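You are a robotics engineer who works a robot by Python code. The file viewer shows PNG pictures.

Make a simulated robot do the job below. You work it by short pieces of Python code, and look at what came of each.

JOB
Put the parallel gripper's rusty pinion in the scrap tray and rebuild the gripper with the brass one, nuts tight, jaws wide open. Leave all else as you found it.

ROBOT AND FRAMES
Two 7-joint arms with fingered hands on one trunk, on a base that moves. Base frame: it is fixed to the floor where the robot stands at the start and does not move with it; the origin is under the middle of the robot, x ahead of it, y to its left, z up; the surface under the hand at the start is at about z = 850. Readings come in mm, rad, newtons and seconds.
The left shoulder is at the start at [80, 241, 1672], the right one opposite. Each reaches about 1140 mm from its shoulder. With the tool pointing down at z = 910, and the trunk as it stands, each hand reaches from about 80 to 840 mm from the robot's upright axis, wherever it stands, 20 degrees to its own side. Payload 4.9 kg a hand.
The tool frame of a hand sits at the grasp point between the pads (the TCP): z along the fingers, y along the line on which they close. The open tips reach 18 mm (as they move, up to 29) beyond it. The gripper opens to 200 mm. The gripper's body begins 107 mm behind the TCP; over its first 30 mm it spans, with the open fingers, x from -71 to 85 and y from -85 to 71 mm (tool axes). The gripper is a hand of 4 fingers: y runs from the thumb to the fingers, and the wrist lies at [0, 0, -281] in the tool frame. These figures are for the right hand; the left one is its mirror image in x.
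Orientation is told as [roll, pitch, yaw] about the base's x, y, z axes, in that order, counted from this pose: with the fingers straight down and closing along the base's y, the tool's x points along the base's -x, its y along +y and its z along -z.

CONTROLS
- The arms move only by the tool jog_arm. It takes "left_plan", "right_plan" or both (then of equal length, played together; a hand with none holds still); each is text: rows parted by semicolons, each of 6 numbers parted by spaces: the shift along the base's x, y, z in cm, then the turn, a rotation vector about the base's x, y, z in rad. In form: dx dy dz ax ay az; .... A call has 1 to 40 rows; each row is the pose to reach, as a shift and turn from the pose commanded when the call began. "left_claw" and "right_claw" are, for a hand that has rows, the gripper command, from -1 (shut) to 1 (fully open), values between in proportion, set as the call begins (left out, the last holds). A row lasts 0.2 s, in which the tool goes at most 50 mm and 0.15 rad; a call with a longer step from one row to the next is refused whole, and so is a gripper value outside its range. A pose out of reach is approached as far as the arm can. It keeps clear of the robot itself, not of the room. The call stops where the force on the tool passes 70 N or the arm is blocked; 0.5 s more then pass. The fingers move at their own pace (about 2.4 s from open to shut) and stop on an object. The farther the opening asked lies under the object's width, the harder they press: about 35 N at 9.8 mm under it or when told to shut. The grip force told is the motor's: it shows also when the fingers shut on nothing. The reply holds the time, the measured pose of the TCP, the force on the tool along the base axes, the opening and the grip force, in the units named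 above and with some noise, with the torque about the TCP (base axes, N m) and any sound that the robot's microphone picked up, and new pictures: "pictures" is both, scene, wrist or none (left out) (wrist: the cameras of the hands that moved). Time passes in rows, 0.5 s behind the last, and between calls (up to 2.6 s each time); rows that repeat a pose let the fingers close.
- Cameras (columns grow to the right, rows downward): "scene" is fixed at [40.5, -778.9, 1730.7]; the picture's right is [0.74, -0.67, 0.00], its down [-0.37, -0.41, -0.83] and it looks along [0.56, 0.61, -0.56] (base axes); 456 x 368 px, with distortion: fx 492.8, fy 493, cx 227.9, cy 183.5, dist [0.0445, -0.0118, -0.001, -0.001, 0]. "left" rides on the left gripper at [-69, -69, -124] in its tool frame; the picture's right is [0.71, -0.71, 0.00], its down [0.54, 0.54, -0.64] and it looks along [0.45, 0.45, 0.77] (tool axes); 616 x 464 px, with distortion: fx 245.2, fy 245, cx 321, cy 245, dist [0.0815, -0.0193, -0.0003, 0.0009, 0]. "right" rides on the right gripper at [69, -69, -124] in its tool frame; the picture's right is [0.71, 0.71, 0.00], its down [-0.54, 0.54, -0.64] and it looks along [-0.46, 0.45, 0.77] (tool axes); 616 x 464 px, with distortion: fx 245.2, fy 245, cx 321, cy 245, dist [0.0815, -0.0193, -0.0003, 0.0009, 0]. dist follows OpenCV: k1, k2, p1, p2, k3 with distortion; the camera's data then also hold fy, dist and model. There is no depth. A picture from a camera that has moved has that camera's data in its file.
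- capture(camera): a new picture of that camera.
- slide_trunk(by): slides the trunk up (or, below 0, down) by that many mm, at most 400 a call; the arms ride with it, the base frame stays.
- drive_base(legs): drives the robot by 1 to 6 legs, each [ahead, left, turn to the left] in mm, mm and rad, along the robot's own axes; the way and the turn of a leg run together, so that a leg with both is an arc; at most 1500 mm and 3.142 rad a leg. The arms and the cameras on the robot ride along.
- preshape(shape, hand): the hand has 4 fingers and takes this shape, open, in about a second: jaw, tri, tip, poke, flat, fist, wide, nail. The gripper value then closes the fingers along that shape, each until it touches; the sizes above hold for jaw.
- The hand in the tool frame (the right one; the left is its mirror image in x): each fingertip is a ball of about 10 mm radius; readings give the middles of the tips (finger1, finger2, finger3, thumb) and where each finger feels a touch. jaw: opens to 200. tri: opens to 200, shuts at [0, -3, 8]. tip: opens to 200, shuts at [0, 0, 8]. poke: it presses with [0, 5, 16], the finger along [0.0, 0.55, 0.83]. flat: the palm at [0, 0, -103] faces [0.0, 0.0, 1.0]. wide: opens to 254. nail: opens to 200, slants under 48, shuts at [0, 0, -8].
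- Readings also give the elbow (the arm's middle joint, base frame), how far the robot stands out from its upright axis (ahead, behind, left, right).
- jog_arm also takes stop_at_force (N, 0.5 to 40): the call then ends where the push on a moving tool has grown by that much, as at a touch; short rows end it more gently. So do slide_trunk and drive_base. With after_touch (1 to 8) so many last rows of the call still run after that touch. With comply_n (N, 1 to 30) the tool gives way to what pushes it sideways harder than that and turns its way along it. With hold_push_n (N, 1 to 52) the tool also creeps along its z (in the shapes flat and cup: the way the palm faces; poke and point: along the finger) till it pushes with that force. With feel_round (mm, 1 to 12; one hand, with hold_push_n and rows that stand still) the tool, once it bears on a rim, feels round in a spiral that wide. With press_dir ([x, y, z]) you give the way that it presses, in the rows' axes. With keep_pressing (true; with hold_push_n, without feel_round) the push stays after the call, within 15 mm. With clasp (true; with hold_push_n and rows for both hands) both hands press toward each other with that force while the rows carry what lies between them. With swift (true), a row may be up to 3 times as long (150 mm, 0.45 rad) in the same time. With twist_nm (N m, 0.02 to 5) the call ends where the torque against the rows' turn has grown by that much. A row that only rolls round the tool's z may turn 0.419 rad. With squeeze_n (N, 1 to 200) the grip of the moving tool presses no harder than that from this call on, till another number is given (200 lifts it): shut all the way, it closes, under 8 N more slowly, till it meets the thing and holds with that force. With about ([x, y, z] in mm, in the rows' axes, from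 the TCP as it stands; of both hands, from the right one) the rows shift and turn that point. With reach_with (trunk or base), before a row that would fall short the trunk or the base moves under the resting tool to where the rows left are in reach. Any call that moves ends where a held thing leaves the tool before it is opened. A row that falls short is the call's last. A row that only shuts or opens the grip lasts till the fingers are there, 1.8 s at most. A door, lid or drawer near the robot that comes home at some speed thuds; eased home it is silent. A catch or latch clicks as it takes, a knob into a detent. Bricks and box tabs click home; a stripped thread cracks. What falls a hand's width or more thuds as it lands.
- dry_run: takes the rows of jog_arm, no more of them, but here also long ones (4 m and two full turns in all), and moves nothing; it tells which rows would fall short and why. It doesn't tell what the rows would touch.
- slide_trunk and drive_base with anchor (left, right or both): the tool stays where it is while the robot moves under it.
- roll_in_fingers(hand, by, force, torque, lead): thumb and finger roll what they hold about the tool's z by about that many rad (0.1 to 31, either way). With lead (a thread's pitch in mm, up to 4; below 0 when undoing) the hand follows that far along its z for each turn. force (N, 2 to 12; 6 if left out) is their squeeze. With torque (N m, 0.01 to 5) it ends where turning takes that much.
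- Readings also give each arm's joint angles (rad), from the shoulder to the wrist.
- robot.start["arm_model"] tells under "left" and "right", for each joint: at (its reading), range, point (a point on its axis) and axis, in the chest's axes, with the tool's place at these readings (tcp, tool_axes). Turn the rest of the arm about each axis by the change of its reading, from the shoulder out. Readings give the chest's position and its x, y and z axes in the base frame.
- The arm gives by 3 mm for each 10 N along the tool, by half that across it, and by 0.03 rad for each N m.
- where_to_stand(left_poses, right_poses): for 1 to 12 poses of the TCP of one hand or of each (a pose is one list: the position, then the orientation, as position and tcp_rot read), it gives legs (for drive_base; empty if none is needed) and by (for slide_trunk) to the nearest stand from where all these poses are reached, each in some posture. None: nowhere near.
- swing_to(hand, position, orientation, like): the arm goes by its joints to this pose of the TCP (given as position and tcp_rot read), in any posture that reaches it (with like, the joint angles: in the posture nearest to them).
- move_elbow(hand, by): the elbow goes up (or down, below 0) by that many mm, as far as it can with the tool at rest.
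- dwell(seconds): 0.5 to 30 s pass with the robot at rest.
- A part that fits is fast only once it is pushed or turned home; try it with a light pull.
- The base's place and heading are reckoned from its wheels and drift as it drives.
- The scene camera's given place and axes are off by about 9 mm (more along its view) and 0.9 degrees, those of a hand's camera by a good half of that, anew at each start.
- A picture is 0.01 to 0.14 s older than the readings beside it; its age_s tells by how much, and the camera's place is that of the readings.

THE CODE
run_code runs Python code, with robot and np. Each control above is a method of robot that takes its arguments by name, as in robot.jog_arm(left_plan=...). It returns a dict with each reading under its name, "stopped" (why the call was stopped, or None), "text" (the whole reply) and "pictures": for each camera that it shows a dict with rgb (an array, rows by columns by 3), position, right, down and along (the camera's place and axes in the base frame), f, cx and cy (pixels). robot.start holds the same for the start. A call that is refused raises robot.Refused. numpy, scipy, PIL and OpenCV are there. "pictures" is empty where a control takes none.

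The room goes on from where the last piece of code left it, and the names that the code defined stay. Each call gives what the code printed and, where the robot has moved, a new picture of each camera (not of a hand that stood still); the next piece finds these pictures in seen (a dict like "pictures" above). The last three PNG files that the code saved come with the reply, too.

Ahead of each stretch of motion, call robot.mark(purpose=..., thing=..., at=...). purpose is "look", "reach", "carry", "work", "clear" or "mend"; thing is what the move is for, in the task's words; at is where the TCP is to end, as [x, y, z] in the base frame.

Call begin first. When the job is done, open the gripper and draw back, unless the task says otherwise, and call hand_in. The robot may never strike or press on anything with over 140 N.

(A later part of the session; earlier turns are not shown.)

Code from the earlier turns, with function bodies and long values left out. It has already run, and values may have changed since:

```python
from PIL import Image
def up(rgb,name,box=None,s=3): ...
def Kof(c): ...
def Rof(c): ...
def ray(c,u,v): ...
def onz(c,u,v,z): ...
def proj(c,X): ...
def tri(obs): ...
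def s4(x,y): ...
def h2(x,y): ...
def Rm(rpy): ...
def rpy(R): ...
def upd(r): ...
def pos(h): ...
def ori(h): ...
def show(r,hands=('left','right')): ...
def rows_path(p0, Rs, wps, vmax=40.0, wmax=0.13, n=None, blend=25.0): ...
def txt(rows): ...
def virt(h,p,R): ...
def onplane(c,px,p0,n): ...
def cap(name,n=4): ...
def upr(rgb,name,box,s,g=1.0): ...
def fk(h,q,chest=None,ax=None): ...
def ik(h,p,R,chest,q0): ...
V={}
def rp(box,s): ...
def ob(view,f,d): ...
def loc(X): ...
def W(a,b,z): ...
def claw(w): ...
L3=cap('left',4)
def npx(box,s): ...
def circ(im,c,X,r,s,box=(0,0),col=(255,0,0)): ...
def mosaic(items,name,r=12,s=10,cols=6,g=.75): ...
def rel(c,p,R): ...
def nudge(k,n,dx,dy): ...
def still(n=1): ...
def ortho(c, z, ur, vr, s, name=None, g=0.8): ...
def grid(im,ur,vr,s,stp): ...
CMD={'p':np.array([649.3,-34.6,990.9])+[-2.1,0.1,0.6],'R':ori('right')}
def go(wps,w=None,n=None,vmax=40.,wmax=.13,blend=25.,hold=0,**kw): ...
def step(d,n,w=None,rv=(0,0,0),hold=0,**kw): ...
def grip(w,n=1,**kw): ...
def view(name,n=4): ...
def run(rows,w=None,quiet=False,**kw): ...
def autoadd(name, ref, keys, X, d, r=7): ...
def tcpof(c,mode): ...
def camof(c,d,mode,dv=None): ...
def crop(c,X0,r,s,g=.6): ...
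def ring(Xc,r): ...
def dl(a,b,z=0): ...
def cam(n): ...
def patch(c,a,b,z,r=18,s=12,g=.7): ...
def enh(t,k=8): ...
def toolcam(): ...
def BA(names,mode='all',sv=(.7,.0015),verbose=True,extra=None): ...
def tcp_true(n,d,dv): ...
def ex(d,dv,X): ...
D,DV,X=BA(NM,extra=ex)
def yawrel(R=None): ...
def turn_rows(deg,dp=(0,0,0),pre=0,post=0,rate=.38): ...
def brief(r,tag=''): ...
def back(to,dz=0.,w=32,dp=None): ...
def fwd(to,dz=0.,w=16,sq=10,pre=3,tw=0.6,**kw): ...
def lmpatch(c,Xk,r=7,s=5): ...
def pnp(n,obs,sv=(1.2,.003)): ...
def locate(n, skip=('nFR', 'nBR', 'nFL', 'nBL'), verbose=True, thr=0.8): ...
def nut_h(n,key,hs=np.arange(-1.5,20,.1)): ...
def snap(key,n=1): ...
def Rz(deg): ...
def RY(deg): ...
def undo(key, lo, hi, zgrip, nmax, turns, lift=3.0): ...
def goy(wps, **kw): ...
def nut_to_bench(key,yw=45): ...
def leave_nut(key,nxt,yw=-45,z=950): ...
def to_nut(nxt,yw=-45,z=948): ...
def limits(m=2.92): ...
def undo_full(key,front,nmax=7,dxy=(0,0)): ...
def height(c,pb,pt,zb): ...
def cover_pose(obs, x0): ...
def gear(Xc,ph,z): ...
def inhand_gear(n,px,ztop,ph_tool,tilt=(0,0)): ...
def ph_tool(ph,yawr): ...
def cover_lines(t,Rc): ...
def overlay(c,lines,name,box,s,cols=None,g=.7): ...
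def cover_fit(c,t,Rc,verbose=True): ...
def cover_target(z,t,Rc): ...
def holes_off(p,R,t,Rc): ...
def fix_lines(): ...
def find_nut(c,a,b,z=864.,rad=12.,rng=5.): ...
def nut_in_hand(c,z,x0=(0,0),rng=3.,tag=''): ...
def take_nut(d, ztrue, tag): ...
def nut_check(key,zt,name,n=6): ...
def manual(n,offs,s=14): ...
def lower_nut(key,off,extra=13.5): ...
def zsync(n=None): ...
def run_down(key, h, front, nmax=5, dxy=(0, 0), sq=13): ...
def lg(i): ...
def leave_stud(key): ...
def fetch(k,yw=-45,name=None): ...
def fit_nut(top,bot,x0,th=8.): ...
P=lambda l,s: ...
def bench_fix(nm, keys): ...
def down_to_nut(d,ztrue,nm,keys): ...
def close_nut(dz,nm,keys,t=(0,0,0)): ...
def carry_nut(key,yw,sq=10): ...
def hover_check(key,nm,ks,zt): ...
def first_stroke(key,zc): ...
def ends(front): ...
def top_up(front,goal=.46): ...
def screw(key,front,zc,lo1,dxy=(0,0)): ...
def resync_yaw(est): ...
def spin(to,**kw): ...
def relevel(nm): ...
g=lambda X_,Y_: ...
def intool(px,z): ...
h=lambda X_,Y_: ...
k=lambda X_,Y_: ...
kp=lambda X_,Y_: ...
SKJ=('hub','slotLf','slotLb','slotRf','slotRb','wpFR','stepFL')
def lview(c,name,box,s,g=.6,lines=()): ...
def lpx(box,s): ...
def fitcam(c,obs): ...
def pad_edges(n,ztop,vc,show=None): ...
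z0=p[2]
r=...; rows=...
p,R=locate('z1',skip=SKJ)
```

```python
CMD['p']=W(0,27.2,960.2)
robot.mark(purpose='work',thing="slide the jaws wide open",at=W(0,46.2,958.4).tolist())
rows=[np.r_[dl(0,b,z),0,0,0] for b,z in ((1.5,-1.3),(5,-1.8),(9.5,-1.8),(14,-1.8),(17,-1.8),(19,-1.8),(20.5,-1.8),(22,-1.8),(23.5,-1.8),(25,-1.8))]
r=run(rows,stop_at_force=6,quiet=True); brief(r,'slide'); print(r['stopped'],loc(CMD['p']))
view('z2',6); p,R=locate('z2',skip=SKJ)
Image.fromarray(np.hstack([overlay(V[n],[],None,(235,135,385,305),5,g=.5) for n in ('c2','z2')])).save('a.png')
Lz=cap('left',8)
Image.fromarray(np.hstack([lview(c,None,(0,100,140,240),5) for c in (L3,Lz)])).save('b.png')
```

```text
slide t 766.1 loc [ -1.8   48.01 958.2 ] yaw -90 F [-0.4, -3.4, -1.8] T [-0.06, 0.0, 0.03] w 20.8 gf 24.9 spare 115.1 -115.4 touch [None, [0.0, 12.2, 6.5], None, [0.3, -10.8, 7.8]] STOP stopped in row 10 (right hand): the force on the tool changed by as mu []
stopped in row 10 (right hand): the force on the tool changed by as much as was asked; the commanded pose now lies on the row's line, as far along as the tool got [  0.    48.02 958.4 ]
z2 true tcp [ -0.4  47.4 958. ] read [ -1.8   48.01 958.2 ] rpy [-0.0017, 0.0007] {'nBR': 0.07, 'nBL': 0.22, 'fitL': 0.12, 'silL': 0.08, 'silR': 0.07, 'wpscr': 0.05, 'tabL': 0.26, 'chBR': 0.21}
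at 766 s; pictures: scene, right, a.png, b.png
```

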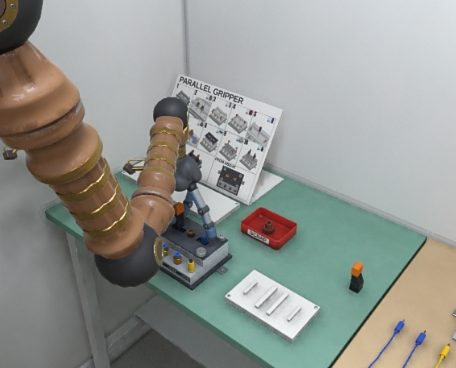

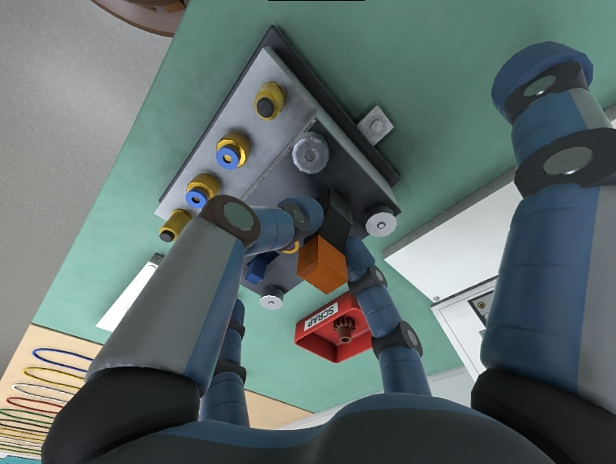

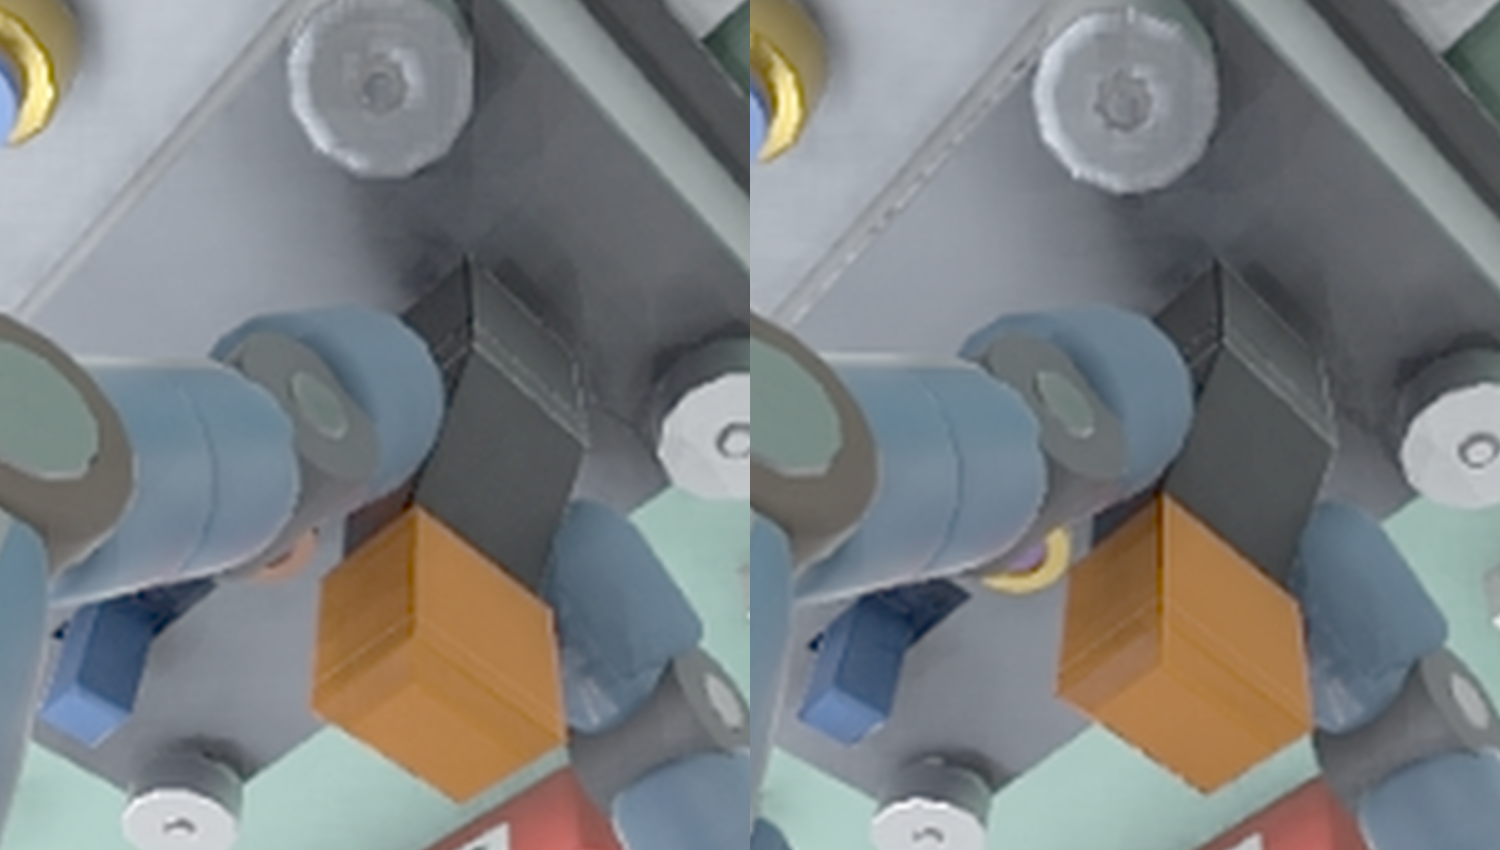

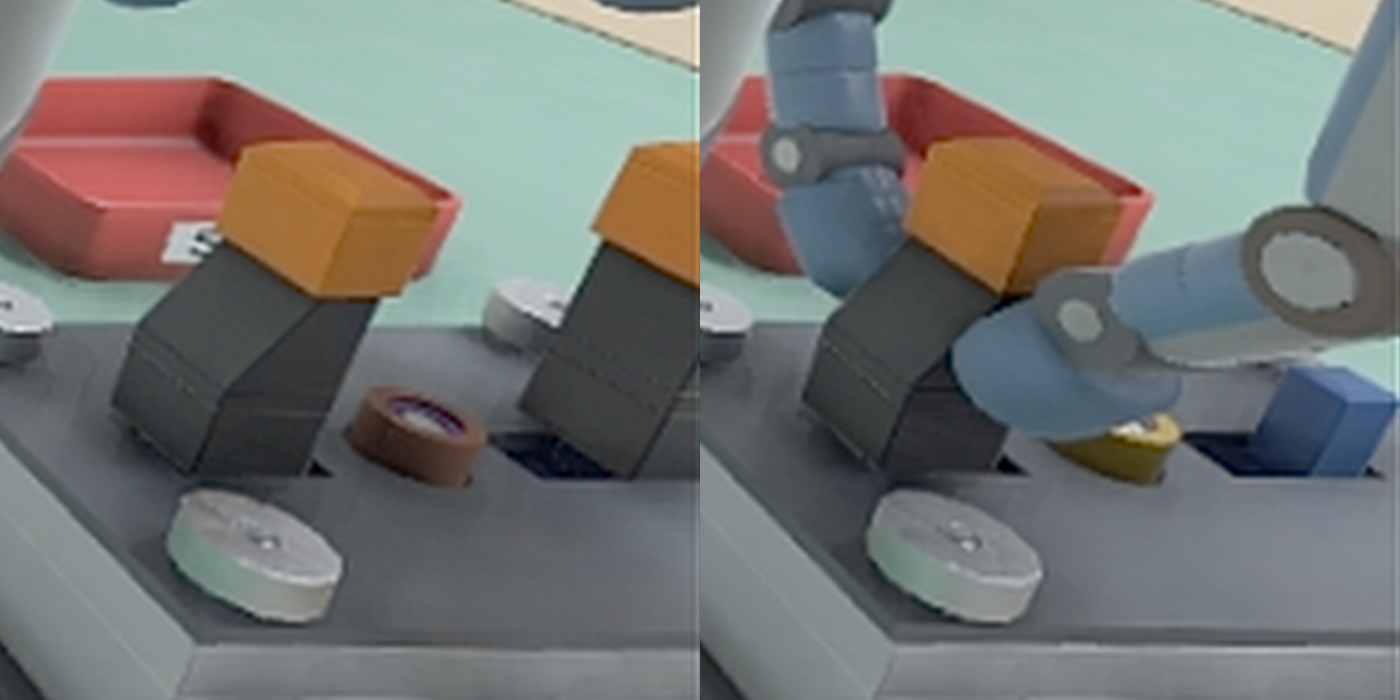

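```python
CMD['p']=W(-.3,48,958.2)
robot.mark(purpose='clear',thing="left jaw finger",at=W(0,47,1020).tolist())
r=run([[0,0,z,0,0,0] for z in (0,0,2,14,36,56,62)],w=48,quiet=True); brief(r,'up')
view('z3',8); p,R=locate('z3',skip=SKJ); CMD['p']=(CMD['p']+p+V['z3']['p'])/3
robot.mark(purpose='reach',thing="the right jaw finger",at=W(164.3,-393.2,894.5).tolist())
r=goy([(15,5,1025,-90),(155,-370,990,-90),(164.3,-393.2,953,-90)],blend=30,vmax=40,quiet=True); brief(r,'over')
view('z4',8); print('cam',loc(tcpof(V['z4'],'cam')[0]))
im=grid(ortho(cam('z3'),931.5,(-20,20),(-70,-20),14,g=.6),(-20,20),(-70,-20),14,5); Image.fromarray(im).save('c.png')
Image.fromarray(np.hstack([overlay(V[n],[],None,(280,130,380,260),7,g=.6) for n in ('b3','z4')])).save('b.png')
Image.fromarray(np.hstack([overlay(V[n],[],None,(295,175,365,295),7,g=.5) for n in ('a4','a5','b2')])).save('a.png')
```

```text
up t 769.0 loc [  -1.32   49.86 1020.3 ] yaw -90 F [0.3, 0.3, -0.2] T [-0.01, 0.01, 0.02] w 48.2 gf 0.0 spare 146.1 -145.2 touch None  []
z3 true tcp [  -0.5   49.8 1020.2] read [  -1.32   49.86 1020.3 ] rpy [0.0005, 0.0031] {'nBR': 0.21, 'nBL': 0.21, 'fitL': 0.21, 'silL': 0.16, 'wpscr': 0.08, 'tabL': 0.24, 'chBR': 0.25, 'rpBL': 0.24}
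over t 773.1 loc [ 165.94 -394.29  952.4 ] yaw -90 F [0.1, -0.1, 0.5] T [0.04, -0.01, 0.0] w 48.2 gf 0.0 spare 146.1 -146.2 touch None  []
cam [ 165.39 -395.87  952.44]
at 773 s; pictures: scene, right, c.png, b.png, a.png
```

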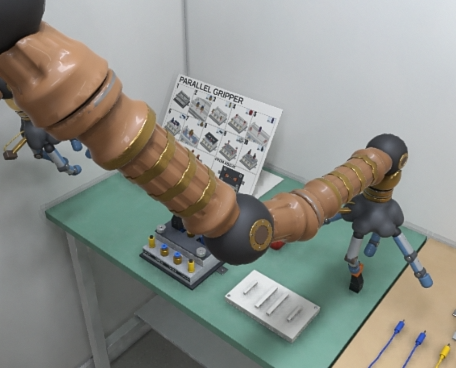

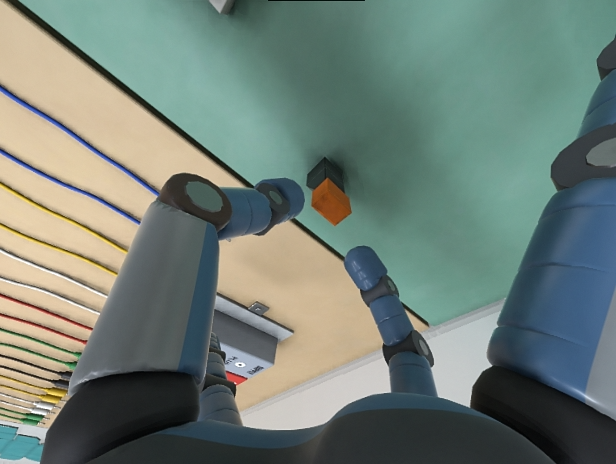

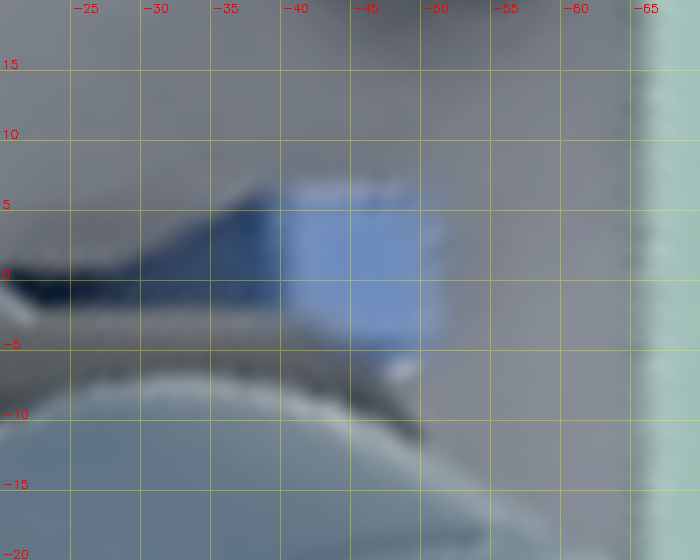

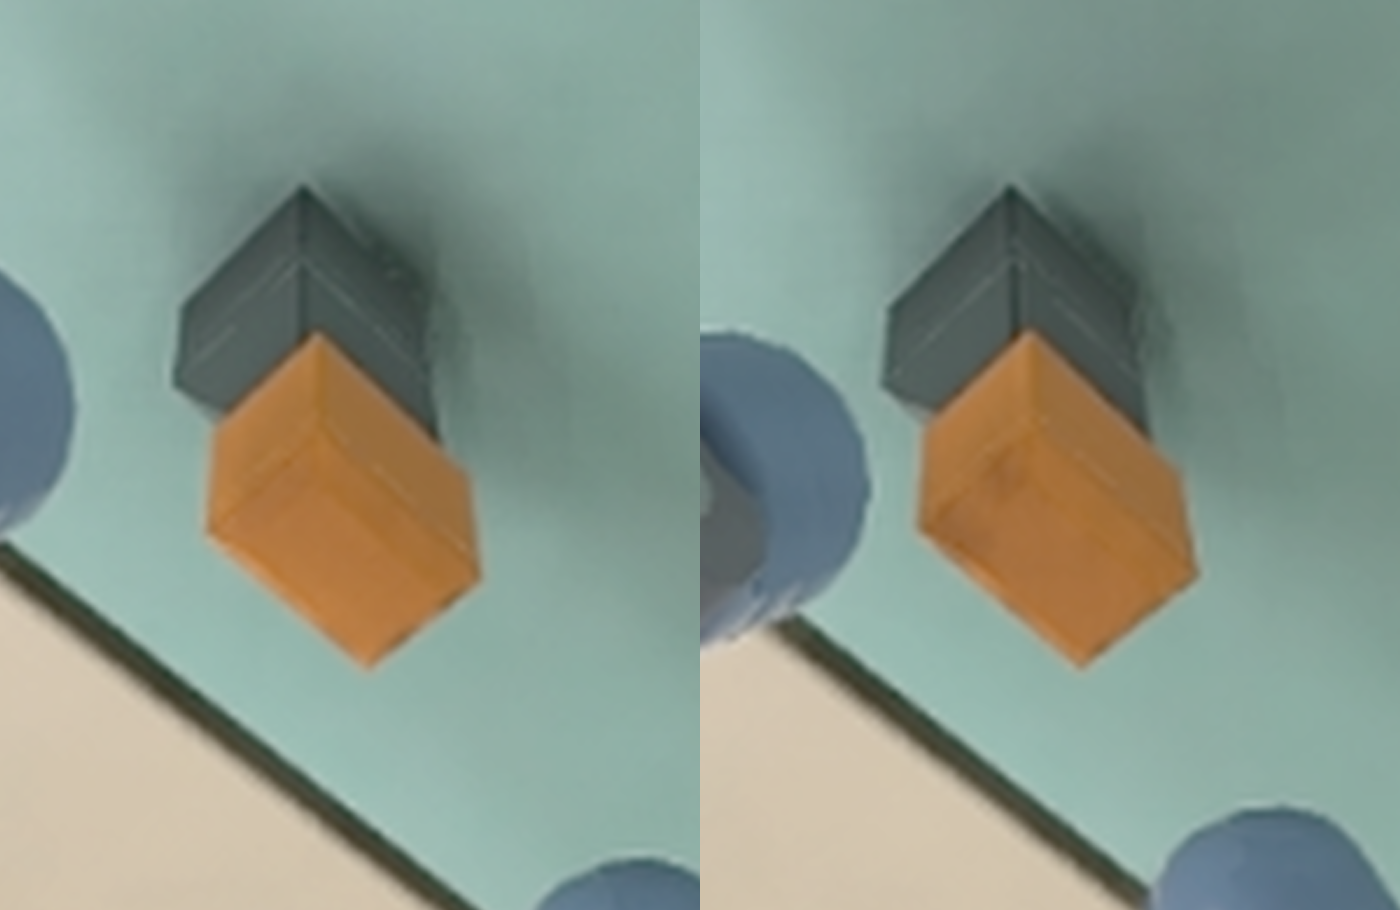

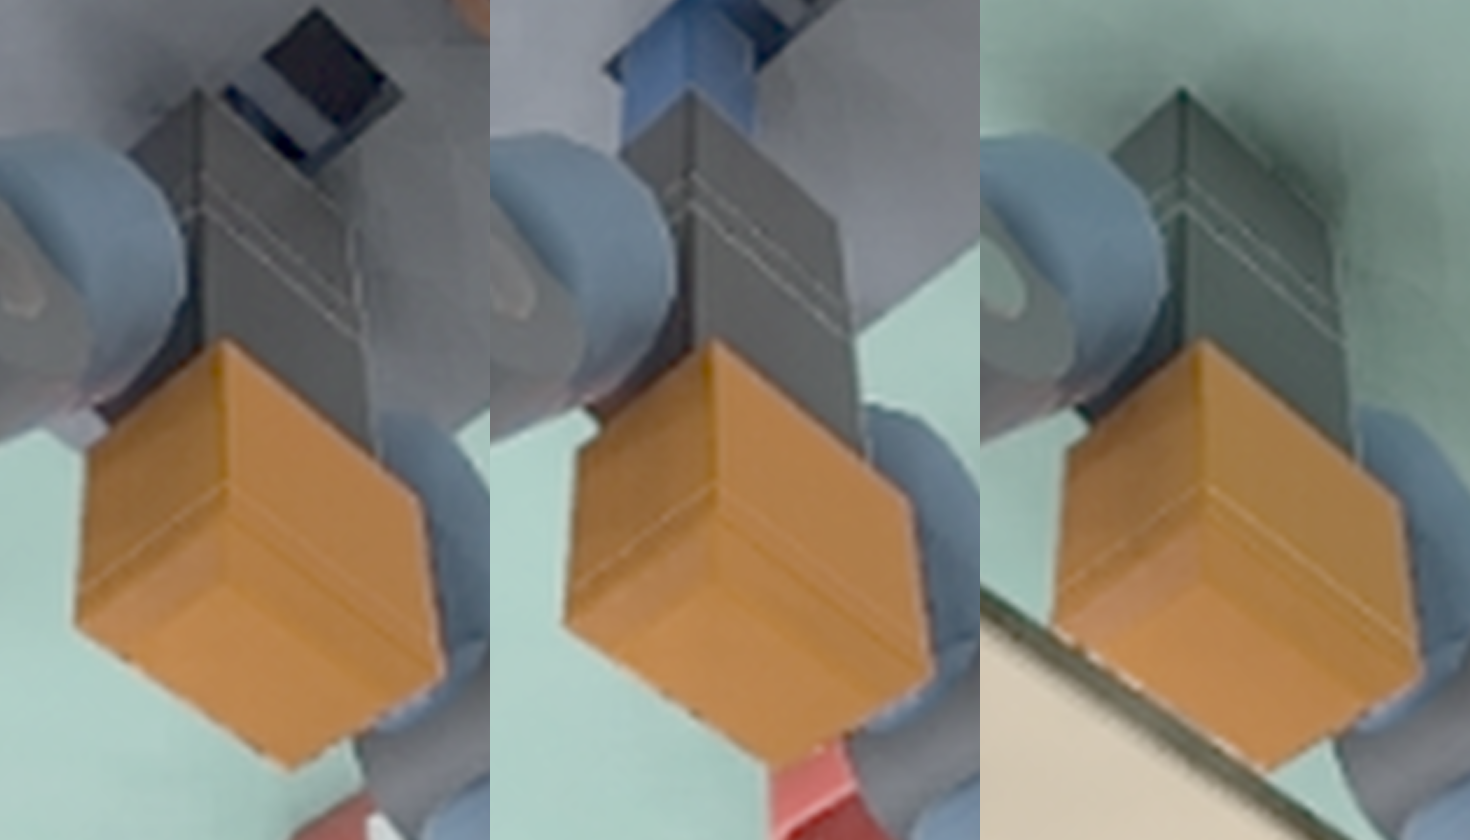

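```python
CMD['p']=W(164.65,-394.15,952.4); d=np.array([-.35,.95,-58.4])
r=run([np.r_[dl(d[0]*t,d[1]*t,d[2]*s_),0,0,0] for t,s_ in ((.6,.08),(1,.35),(1,.68),(1,.92),(1,1))],w=44,quiet=True); brief(r,'down')
view('z5',3)
if not r['stopped'] and r.get('right_touch') is None:
    r=grip(0,2,squeeze_n=25,quiet=True); brief(r,'grip')
    view('z6',6); print('cam',loc(tcpof(V['z6'],'cam')[0]))
    if 18<r['right_width']<23:
        CMD['p']=(CMD['p']+V['z6']['p']+tcpof(V['z6'],'cam')[0])/3; l=loc(CMD['p'])
        robot.mark(purpose='carry',thing="right jaw finger onto its post",at=W(.3,-43,958.5).tolist())
        r=goy([(l[0],l[1],935,-90),(135,-325,1006,-90),(.3,-43,1003,-90),(.3,-43,980,-90)],blend=26,vmax=36,quiet=True); brief(r,'hover')
        view('z7',8); p,R=locate('z7',skip=SKJ)
        Image.fromarray(np.hstack([overlay(V[n],[],None,(295,160,365,295),5,g=.5) for n in ('a4','a5','z6','z7')])).save('a.png')
        Image.fromarray(np.hstack([overlay(V[n],[],None,(308,165,342,210),15,g=.45) for n in ('a4','a5','z7')])).save('b.png')
        Image.fromarray(np.hstack([overlay(V[n],[],None,(302,218,362,290),8,g=.8) for n in ('a4','a5','z7')])).save('c.png')
```

```text
down t 774.6 loc [ 163.39 -393.82  894.2 ] yaw -90 F [0.6, -0.4, -0.2] T [-0.02, 0.01, 0.0] w 44.5 gf 0.1 spare 138.8 -145.2 touch None  []
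grip t 776.5 loc [ 163.7  -393.76  893.8 ] yaw -90 F [-0.8, -0.7, -0.6] T [0.02, 0.01, 0.0] w 21.4 gf 25.6 spare 129.5 -130.0 touch [None, [0.0, 13.0, 7.7], None, [0.1, -11.4, 7.5]]  []
cam [ 163.15 -393.72  893.27]
hover t 780.9 loc [  1.82 -42.17 981.3 ] yaw -90 F [0.0, -0.4, -0.6] T [0.0, 0.01, 0.03] w 21.4 gf 25.1 spare 115.5 -114.8 touch [None, [-0.7, 12.9, 6.8], None, [0.7, -10.8, 7.0]]  []
z7 true tcp [  2.3 -43.3 981.3] read [  1.82 -42.17 981.3 ] rpy [-0.0009, 0.0029] {'nFR': 0.16, 'nBL': 0.07, 'fitL': 0.07, 'fitR': 0.16, 'silR': 0.16, 'chBR': 0.06, 'rpBL': 0.17}
at 781 s; pictures: scene, right, a.png, b.png, c.png
```

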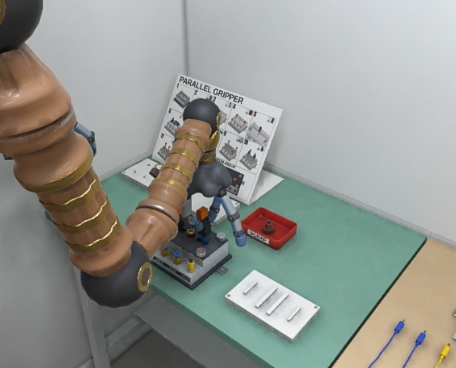

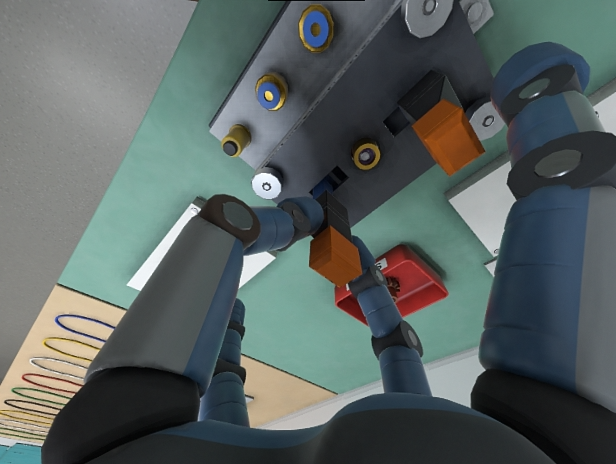

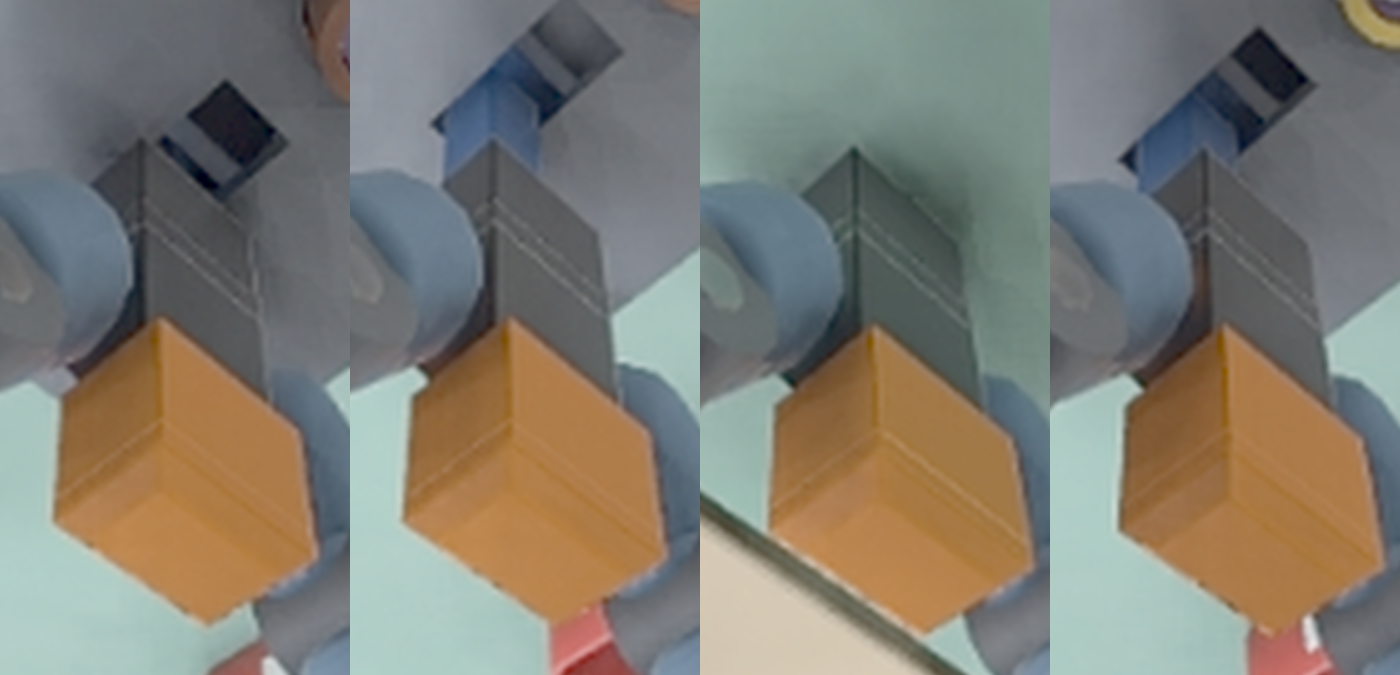

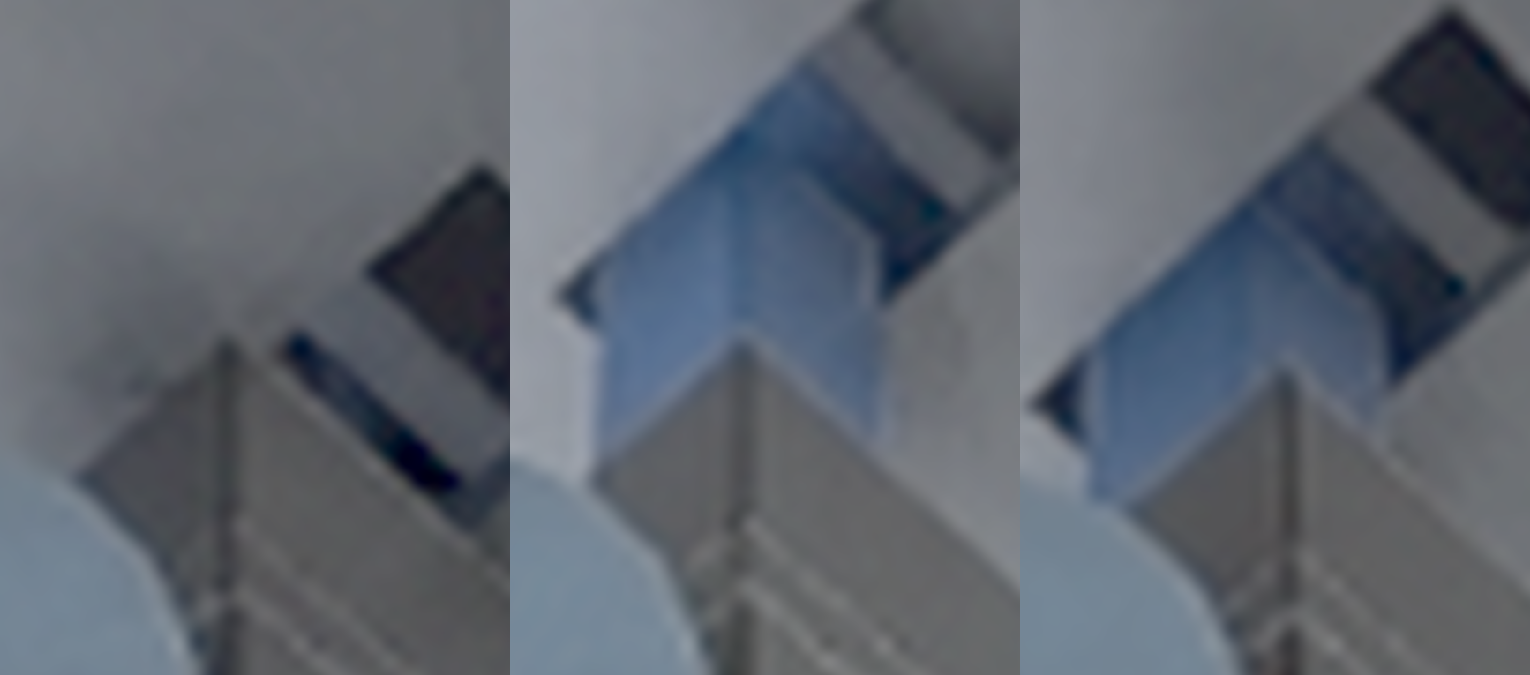

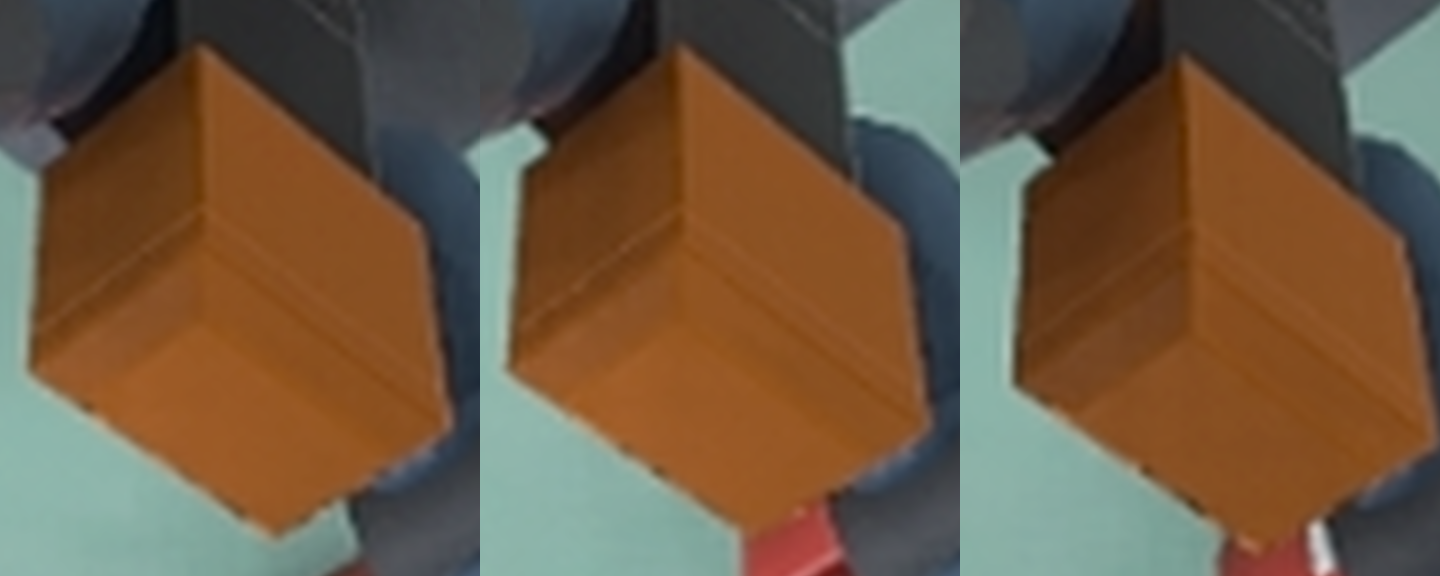

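```python
k=lambda X_,Y_:np.array([308+X_/15,165+Y_/15])
kp=lambda X_,Y_:np.array([302+X_/8,218+Y_/8])
for n in ('a4','a5'): locate(n,skip=('slotLf','slotLb','slotRf','slotRb','wpFR','stepFL'))
pa,Ra=tcp_true('a4',D,DV['a4']); c5=cam('a5'); c7=cam('z7')
P5=np.array([loc(onz(c5,*k(*q),910.5)) for q in ((225,125),(90,250),(45,292))]); P7=np.array([loc(onz(c7,*k(*q),910.5)) for q in ((228,198),(80,335),(10,400))])
print(P5,P7,P7-P5)
dv=np.mean((P7-P5)[:2,1])-(P7-P5)[2,1]*.5; print('post shift',dv)
def jaw_err(p,R,foot,padn,padL,dzg=-.3):
    out=[]
    for ref,now,z in ((k(228,335),foot,40),(kp(202,43),padn,-9),(kp(26,372),padL,-33)):
        e=loc(p+R@intool(now,z+dzg))-loc(pa+Ra@intool(ref,z))-[0,dv,0]; out.append(e)
    print(np.round(out,2)); return np.array(out)
E=jaw_err(p,R,k(268,363),kp(223,53),kp(53,384))
```

```text
a4 true tcp [  1.2 -45.3 958.5] read [  1.01 -44.98 958.  ] rpy [0.0013, -0.0061] {'nFR': 0.38, 'nBL': 0.09, 'hub': 0.22, 'fitL': 0.1, 'fitR': 0.38, 'silR': 0.05, 'chBR': 0.04, 'rpBL': 0.12}
a5 true tcp [  1.2 -45.4 991.5] read [  1.23 -46.23 991.6 ] rpy [0.0004, -0.0073] {'nFR': 0.08, 'nBL': 0.15, 'hub': 0.27, 'fitL': 0.32, 'fitR': 0.08, 'silR': 0.25, 'chBR': 0.26, 'rpBL': 0.05}
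[[ -7.17 -40.4  910.5 ]
 [ -7.33 -51.58 910.5 ]
 [ -7.37 -55.45 910.5 ]] [[ -6.26 -37.28 910.5 ]
 [ -6.37 -49.17 910.5 ]
 [ -6.41 -55.03 910.5 ]] [[0.91 3.12 0.  ]
 [0.96 2.41 0.  ]
 [0.96 0.42 0.  ]]
post shift 2.5568066517819474
[[ 3.33  0.26 23.25]
 [ 2.65 -0.02 23.29]
 [ 2.98 -0.17 23.16]]
at 781 s; pictures: none, as the robot has not moved
```

```python
CMD['p']=p.copy()
r=run([np.r_[dl(-1.6,0,-2),0,0,0],np.r_[dl(-2.4,0,-4.6),0,0,0]],quiet=True); brief(r,'near')
view('z8',8); p,R=locate('z8',skip=SKJ)
Image.fromarray(np.hstack([overlay(V[n],[],None,(308,165,342,210),15,g=.45) for n in ('a5','z7','z8')])).save('b.png')
E=jaw_err(p,R,k(268,363),kp(223,53),kp(53,384))
```

```text
near t 781.7 loc [ -0.77 -42.6  977.6 ] yaw -90 F [0.0, 0.0, -0.9] T [0.04, 0.02, 0.02] w 21.4 gf 25.1 spare 115.5 -114.8 touch [None, [-0.1, 13.0, 6.3], None, [0.4, -11.0, 7.6]]  []
z8 true tcp [ -1.8 -42.7 976.9] read [ -0.77 -42.6  977.6 ] rpy [-0.001, 0.0018] {'nFR': 0.11, 'nBL': 0.22, 'fitL': 0.03, 'fitR': 0.2, 'silR': 0.06, 'tabL': 0.42, 'chBR': 0.15, 'rpBL': 0.23}
[[-0.77  0.85 18.84]
 [-1.45  0.62 18.86]
 [-1.11  0.5  18.75]]
at 782 s; pictures: scene, right, b.png
```

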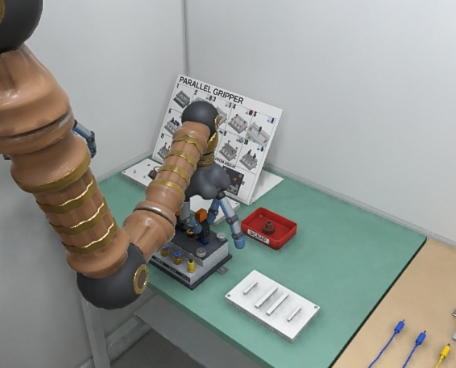

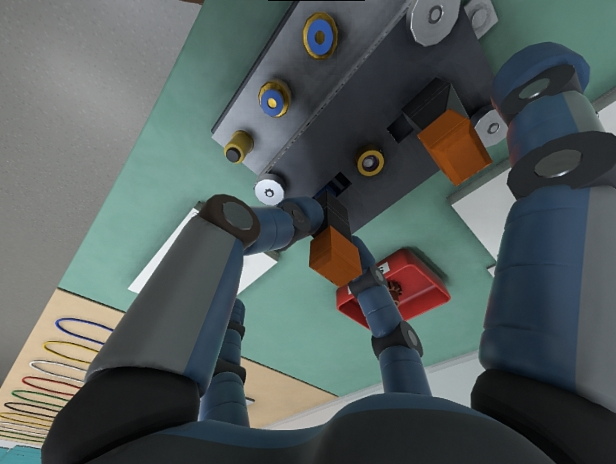

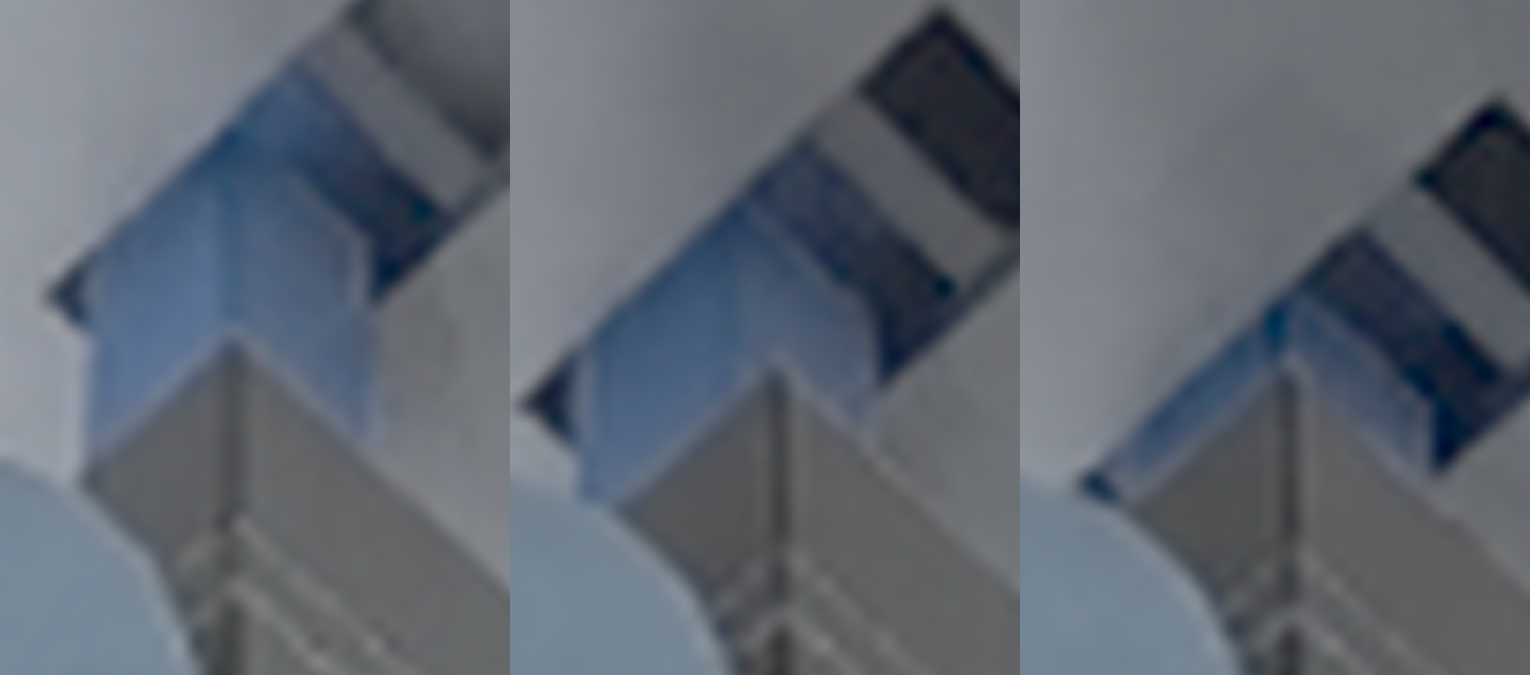

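```python
c8=cam('z8'); P8=np.array([loc(onz(c8,*k(*q),910.5)) for q in ((258,292),(58,482))]); print(P8)
bias=(P8[1]-P5[2])[:2]; e=E[0,:2]-bias*.7; print('bias',bias,'err',e)
corr=np.clip(-e+[-.4,.1],-1.2,1.2)*.8; print(corr)
CMD['p']=p.copy(); z0=p[2]
rows=[np.r_[dl(corr[0],corr[1],z-z0),0,0,0] for z in (975.6,974.2,972.5,970.5,967.5,964.5,961.5,959.5,958,956.8)]
r=run(rows,stop_at_force=5,quiet=True); brief(r,'lower')
view('z9',6); p,R=locate('z9',skip=SKJ)
Image.fromarray(np.hstack([overlay(V[n],[],None,(295,160,365,295),6,g=.5) for n in ('a4','z8','z9')])).save('a.png')
```

```text
[[ -6.71 -37.99 910.5 ]
 [ -6.44 -54.49 910.5 ]]
bias [0.94 0.96] err [-1.43  0.18]
[ 0.82 -0.06]
lower t 783.9 loc [  1.14 -43.39 957.1 ] yaw -90 F [-0.3, 0.4, 1.9] T [0.01, 0.0, 0.0] w 21.4 gf 24.9 spare 115.5 -114.8 touch [None, [-0.1, 12.2, 7.0], None, [-0.1, -11.6, 6.4]]  []
z9 true tcp [ -0.3 -42.8 958.1] read [  1.14 -43.39 957.1 ] rpy [-0.0012, 0.0013] {'nFR': 0.4, 'fitL': 0.09, 'fitR': 0.12, 'silR': 0.14, 'rpBL': 0.03}
at 784 s; pictures: scene, right, a.png
```

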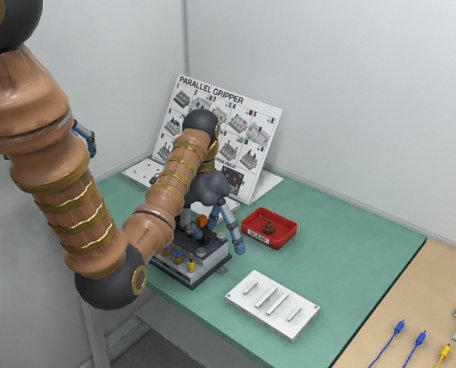

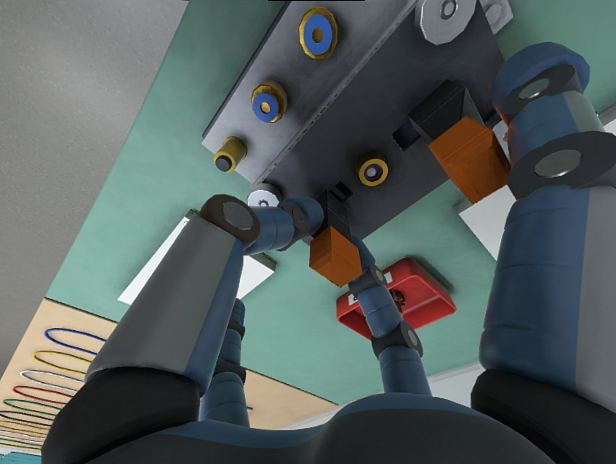

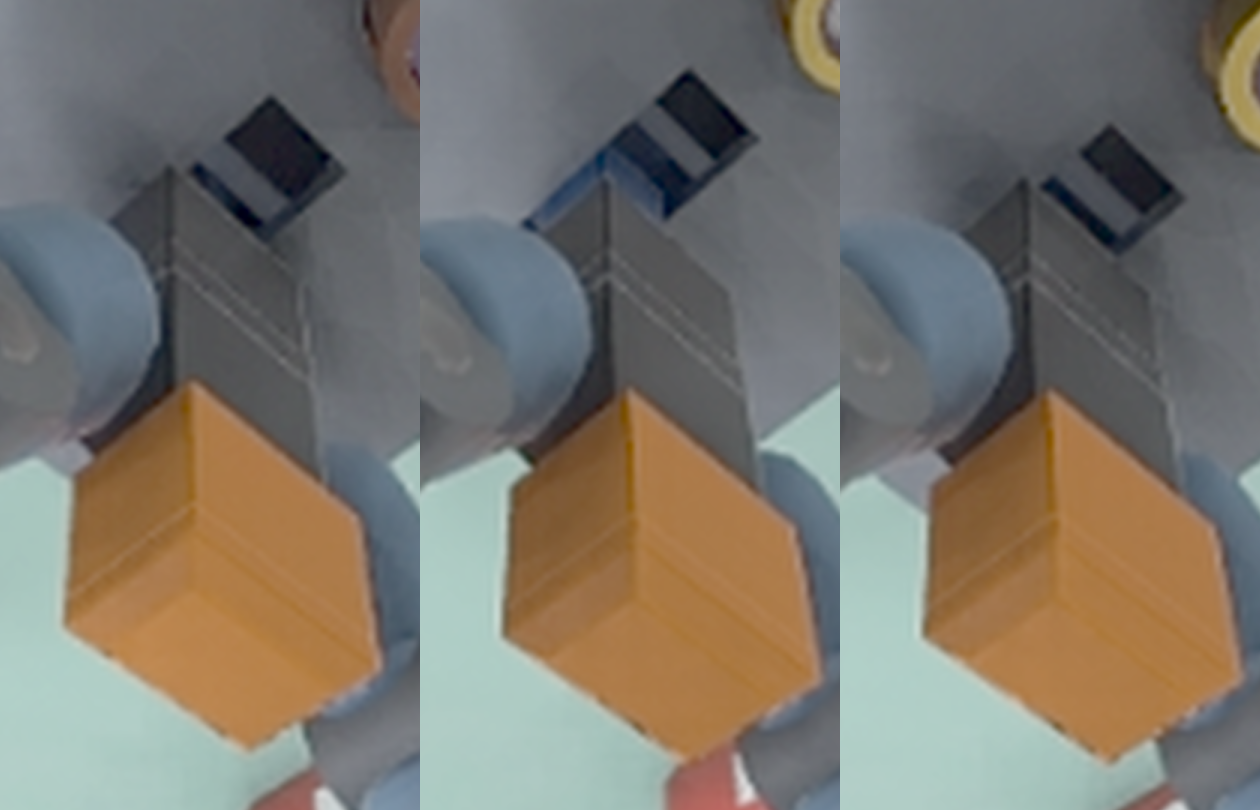

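```python
robot.mark(purpose='work',thing="press the right jaw finger home",at=W(0,-42.8,956.5).tolist())
r=step([0,0,-8],8,stop_at_force=16,quiet=True); brief(r,'press'); print(r['stopped'],loc(CMD['p']))
if 'snap' in r['text'] or 'click' in r['text']:
    CMD['p']=W(0,-42.8,957.2)
    robot.mark(purpose='work',thing="check the right jaw finger with a light pull",at=W(0,-42.8,958.5).tolist())
    r=step([0,0,4.5],5,stop_at_force=5.5,quiet=True); brief(r,'pull')
    if r['right_wrist_force'][2]<-2 and 'pop' not in r['text']:
        robot.mark(purpose='work',thing="slide the jaws wide open",at=W(0,-46,957.5).tolist())
        dz=-.5 if r['stopped'] else -2.2
        rows=[np.r_[dl(0,b,z),0,0,0] for b,z in ((-.8,dz*.7),(-2,dz),(-3.2,dz),(-4.4,dz),(-5.6,dz),(-6.8,dz),(-8,dz),(-9.2,dz))]
        r=run(rows,stop_at_force=5.5,quiet=True); brief(r,'slide'); print(r['stopped'])
view('za',8); p,R=locate('za',skip=SKJ)
Image.fromarray(np.hstack([overlay(V[n],[],None,(290,60,520,295),3,g=.55) for n in ('a4','za')])).save('a.png')
Lz=cap('left',8)
Image.fromarray(np.hstack([lview(c,None,(0,100,140,240),5) for c in (L3,Lz)])).save('b.png')
```

```text
press t 786.3 loc [ -1.22 -42.23 956.7 ] yaw -90 F [0.4, -0.4, 2.2] T [-0.02, 0.02, 0.02] w 21.7 gf 25.0 spare 115.5 -114.8 touch [None, [0.0, 12.7, 7.0], None, [-0.3, -11.1, 6.6]] STOP stopped in row 8 (right hand): the force on the tool changed by as muc ['heard: snap']
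stopped in row 8 (right hand): the force on the tool changed by as much as was asked; the commanded pose now lies on the row's line, as far along as the tool got [ -0.99 -42.75 956.69]
pull t 788.1 loc [ -0.23 -43.08 956.9 ] yaw -90 F [0.3, 0.5, -1.9] T [-0.02, 0.06, 0.0] w 21.4 gf 24.6 spare 115.5 -114.8 touch [None, [0.2, 12.5, 6.9], None, [0.7, -10.5, 6.8]] STOP stopped in row 5 (right hand): the force on the tool changed by as muc []
za true tcp [ -0.6 -43.4 957.7] read [ -0.23 -43.08 956.9 ] rpy [-0.003, 0.0029] {'nFR': 0.54, 'fitL': 0.07, 'fitR': 0.14, 'silR': 0.15, 'rpBL': 0.13}
at 788 s; pictures: scene, a.png, b.png
```

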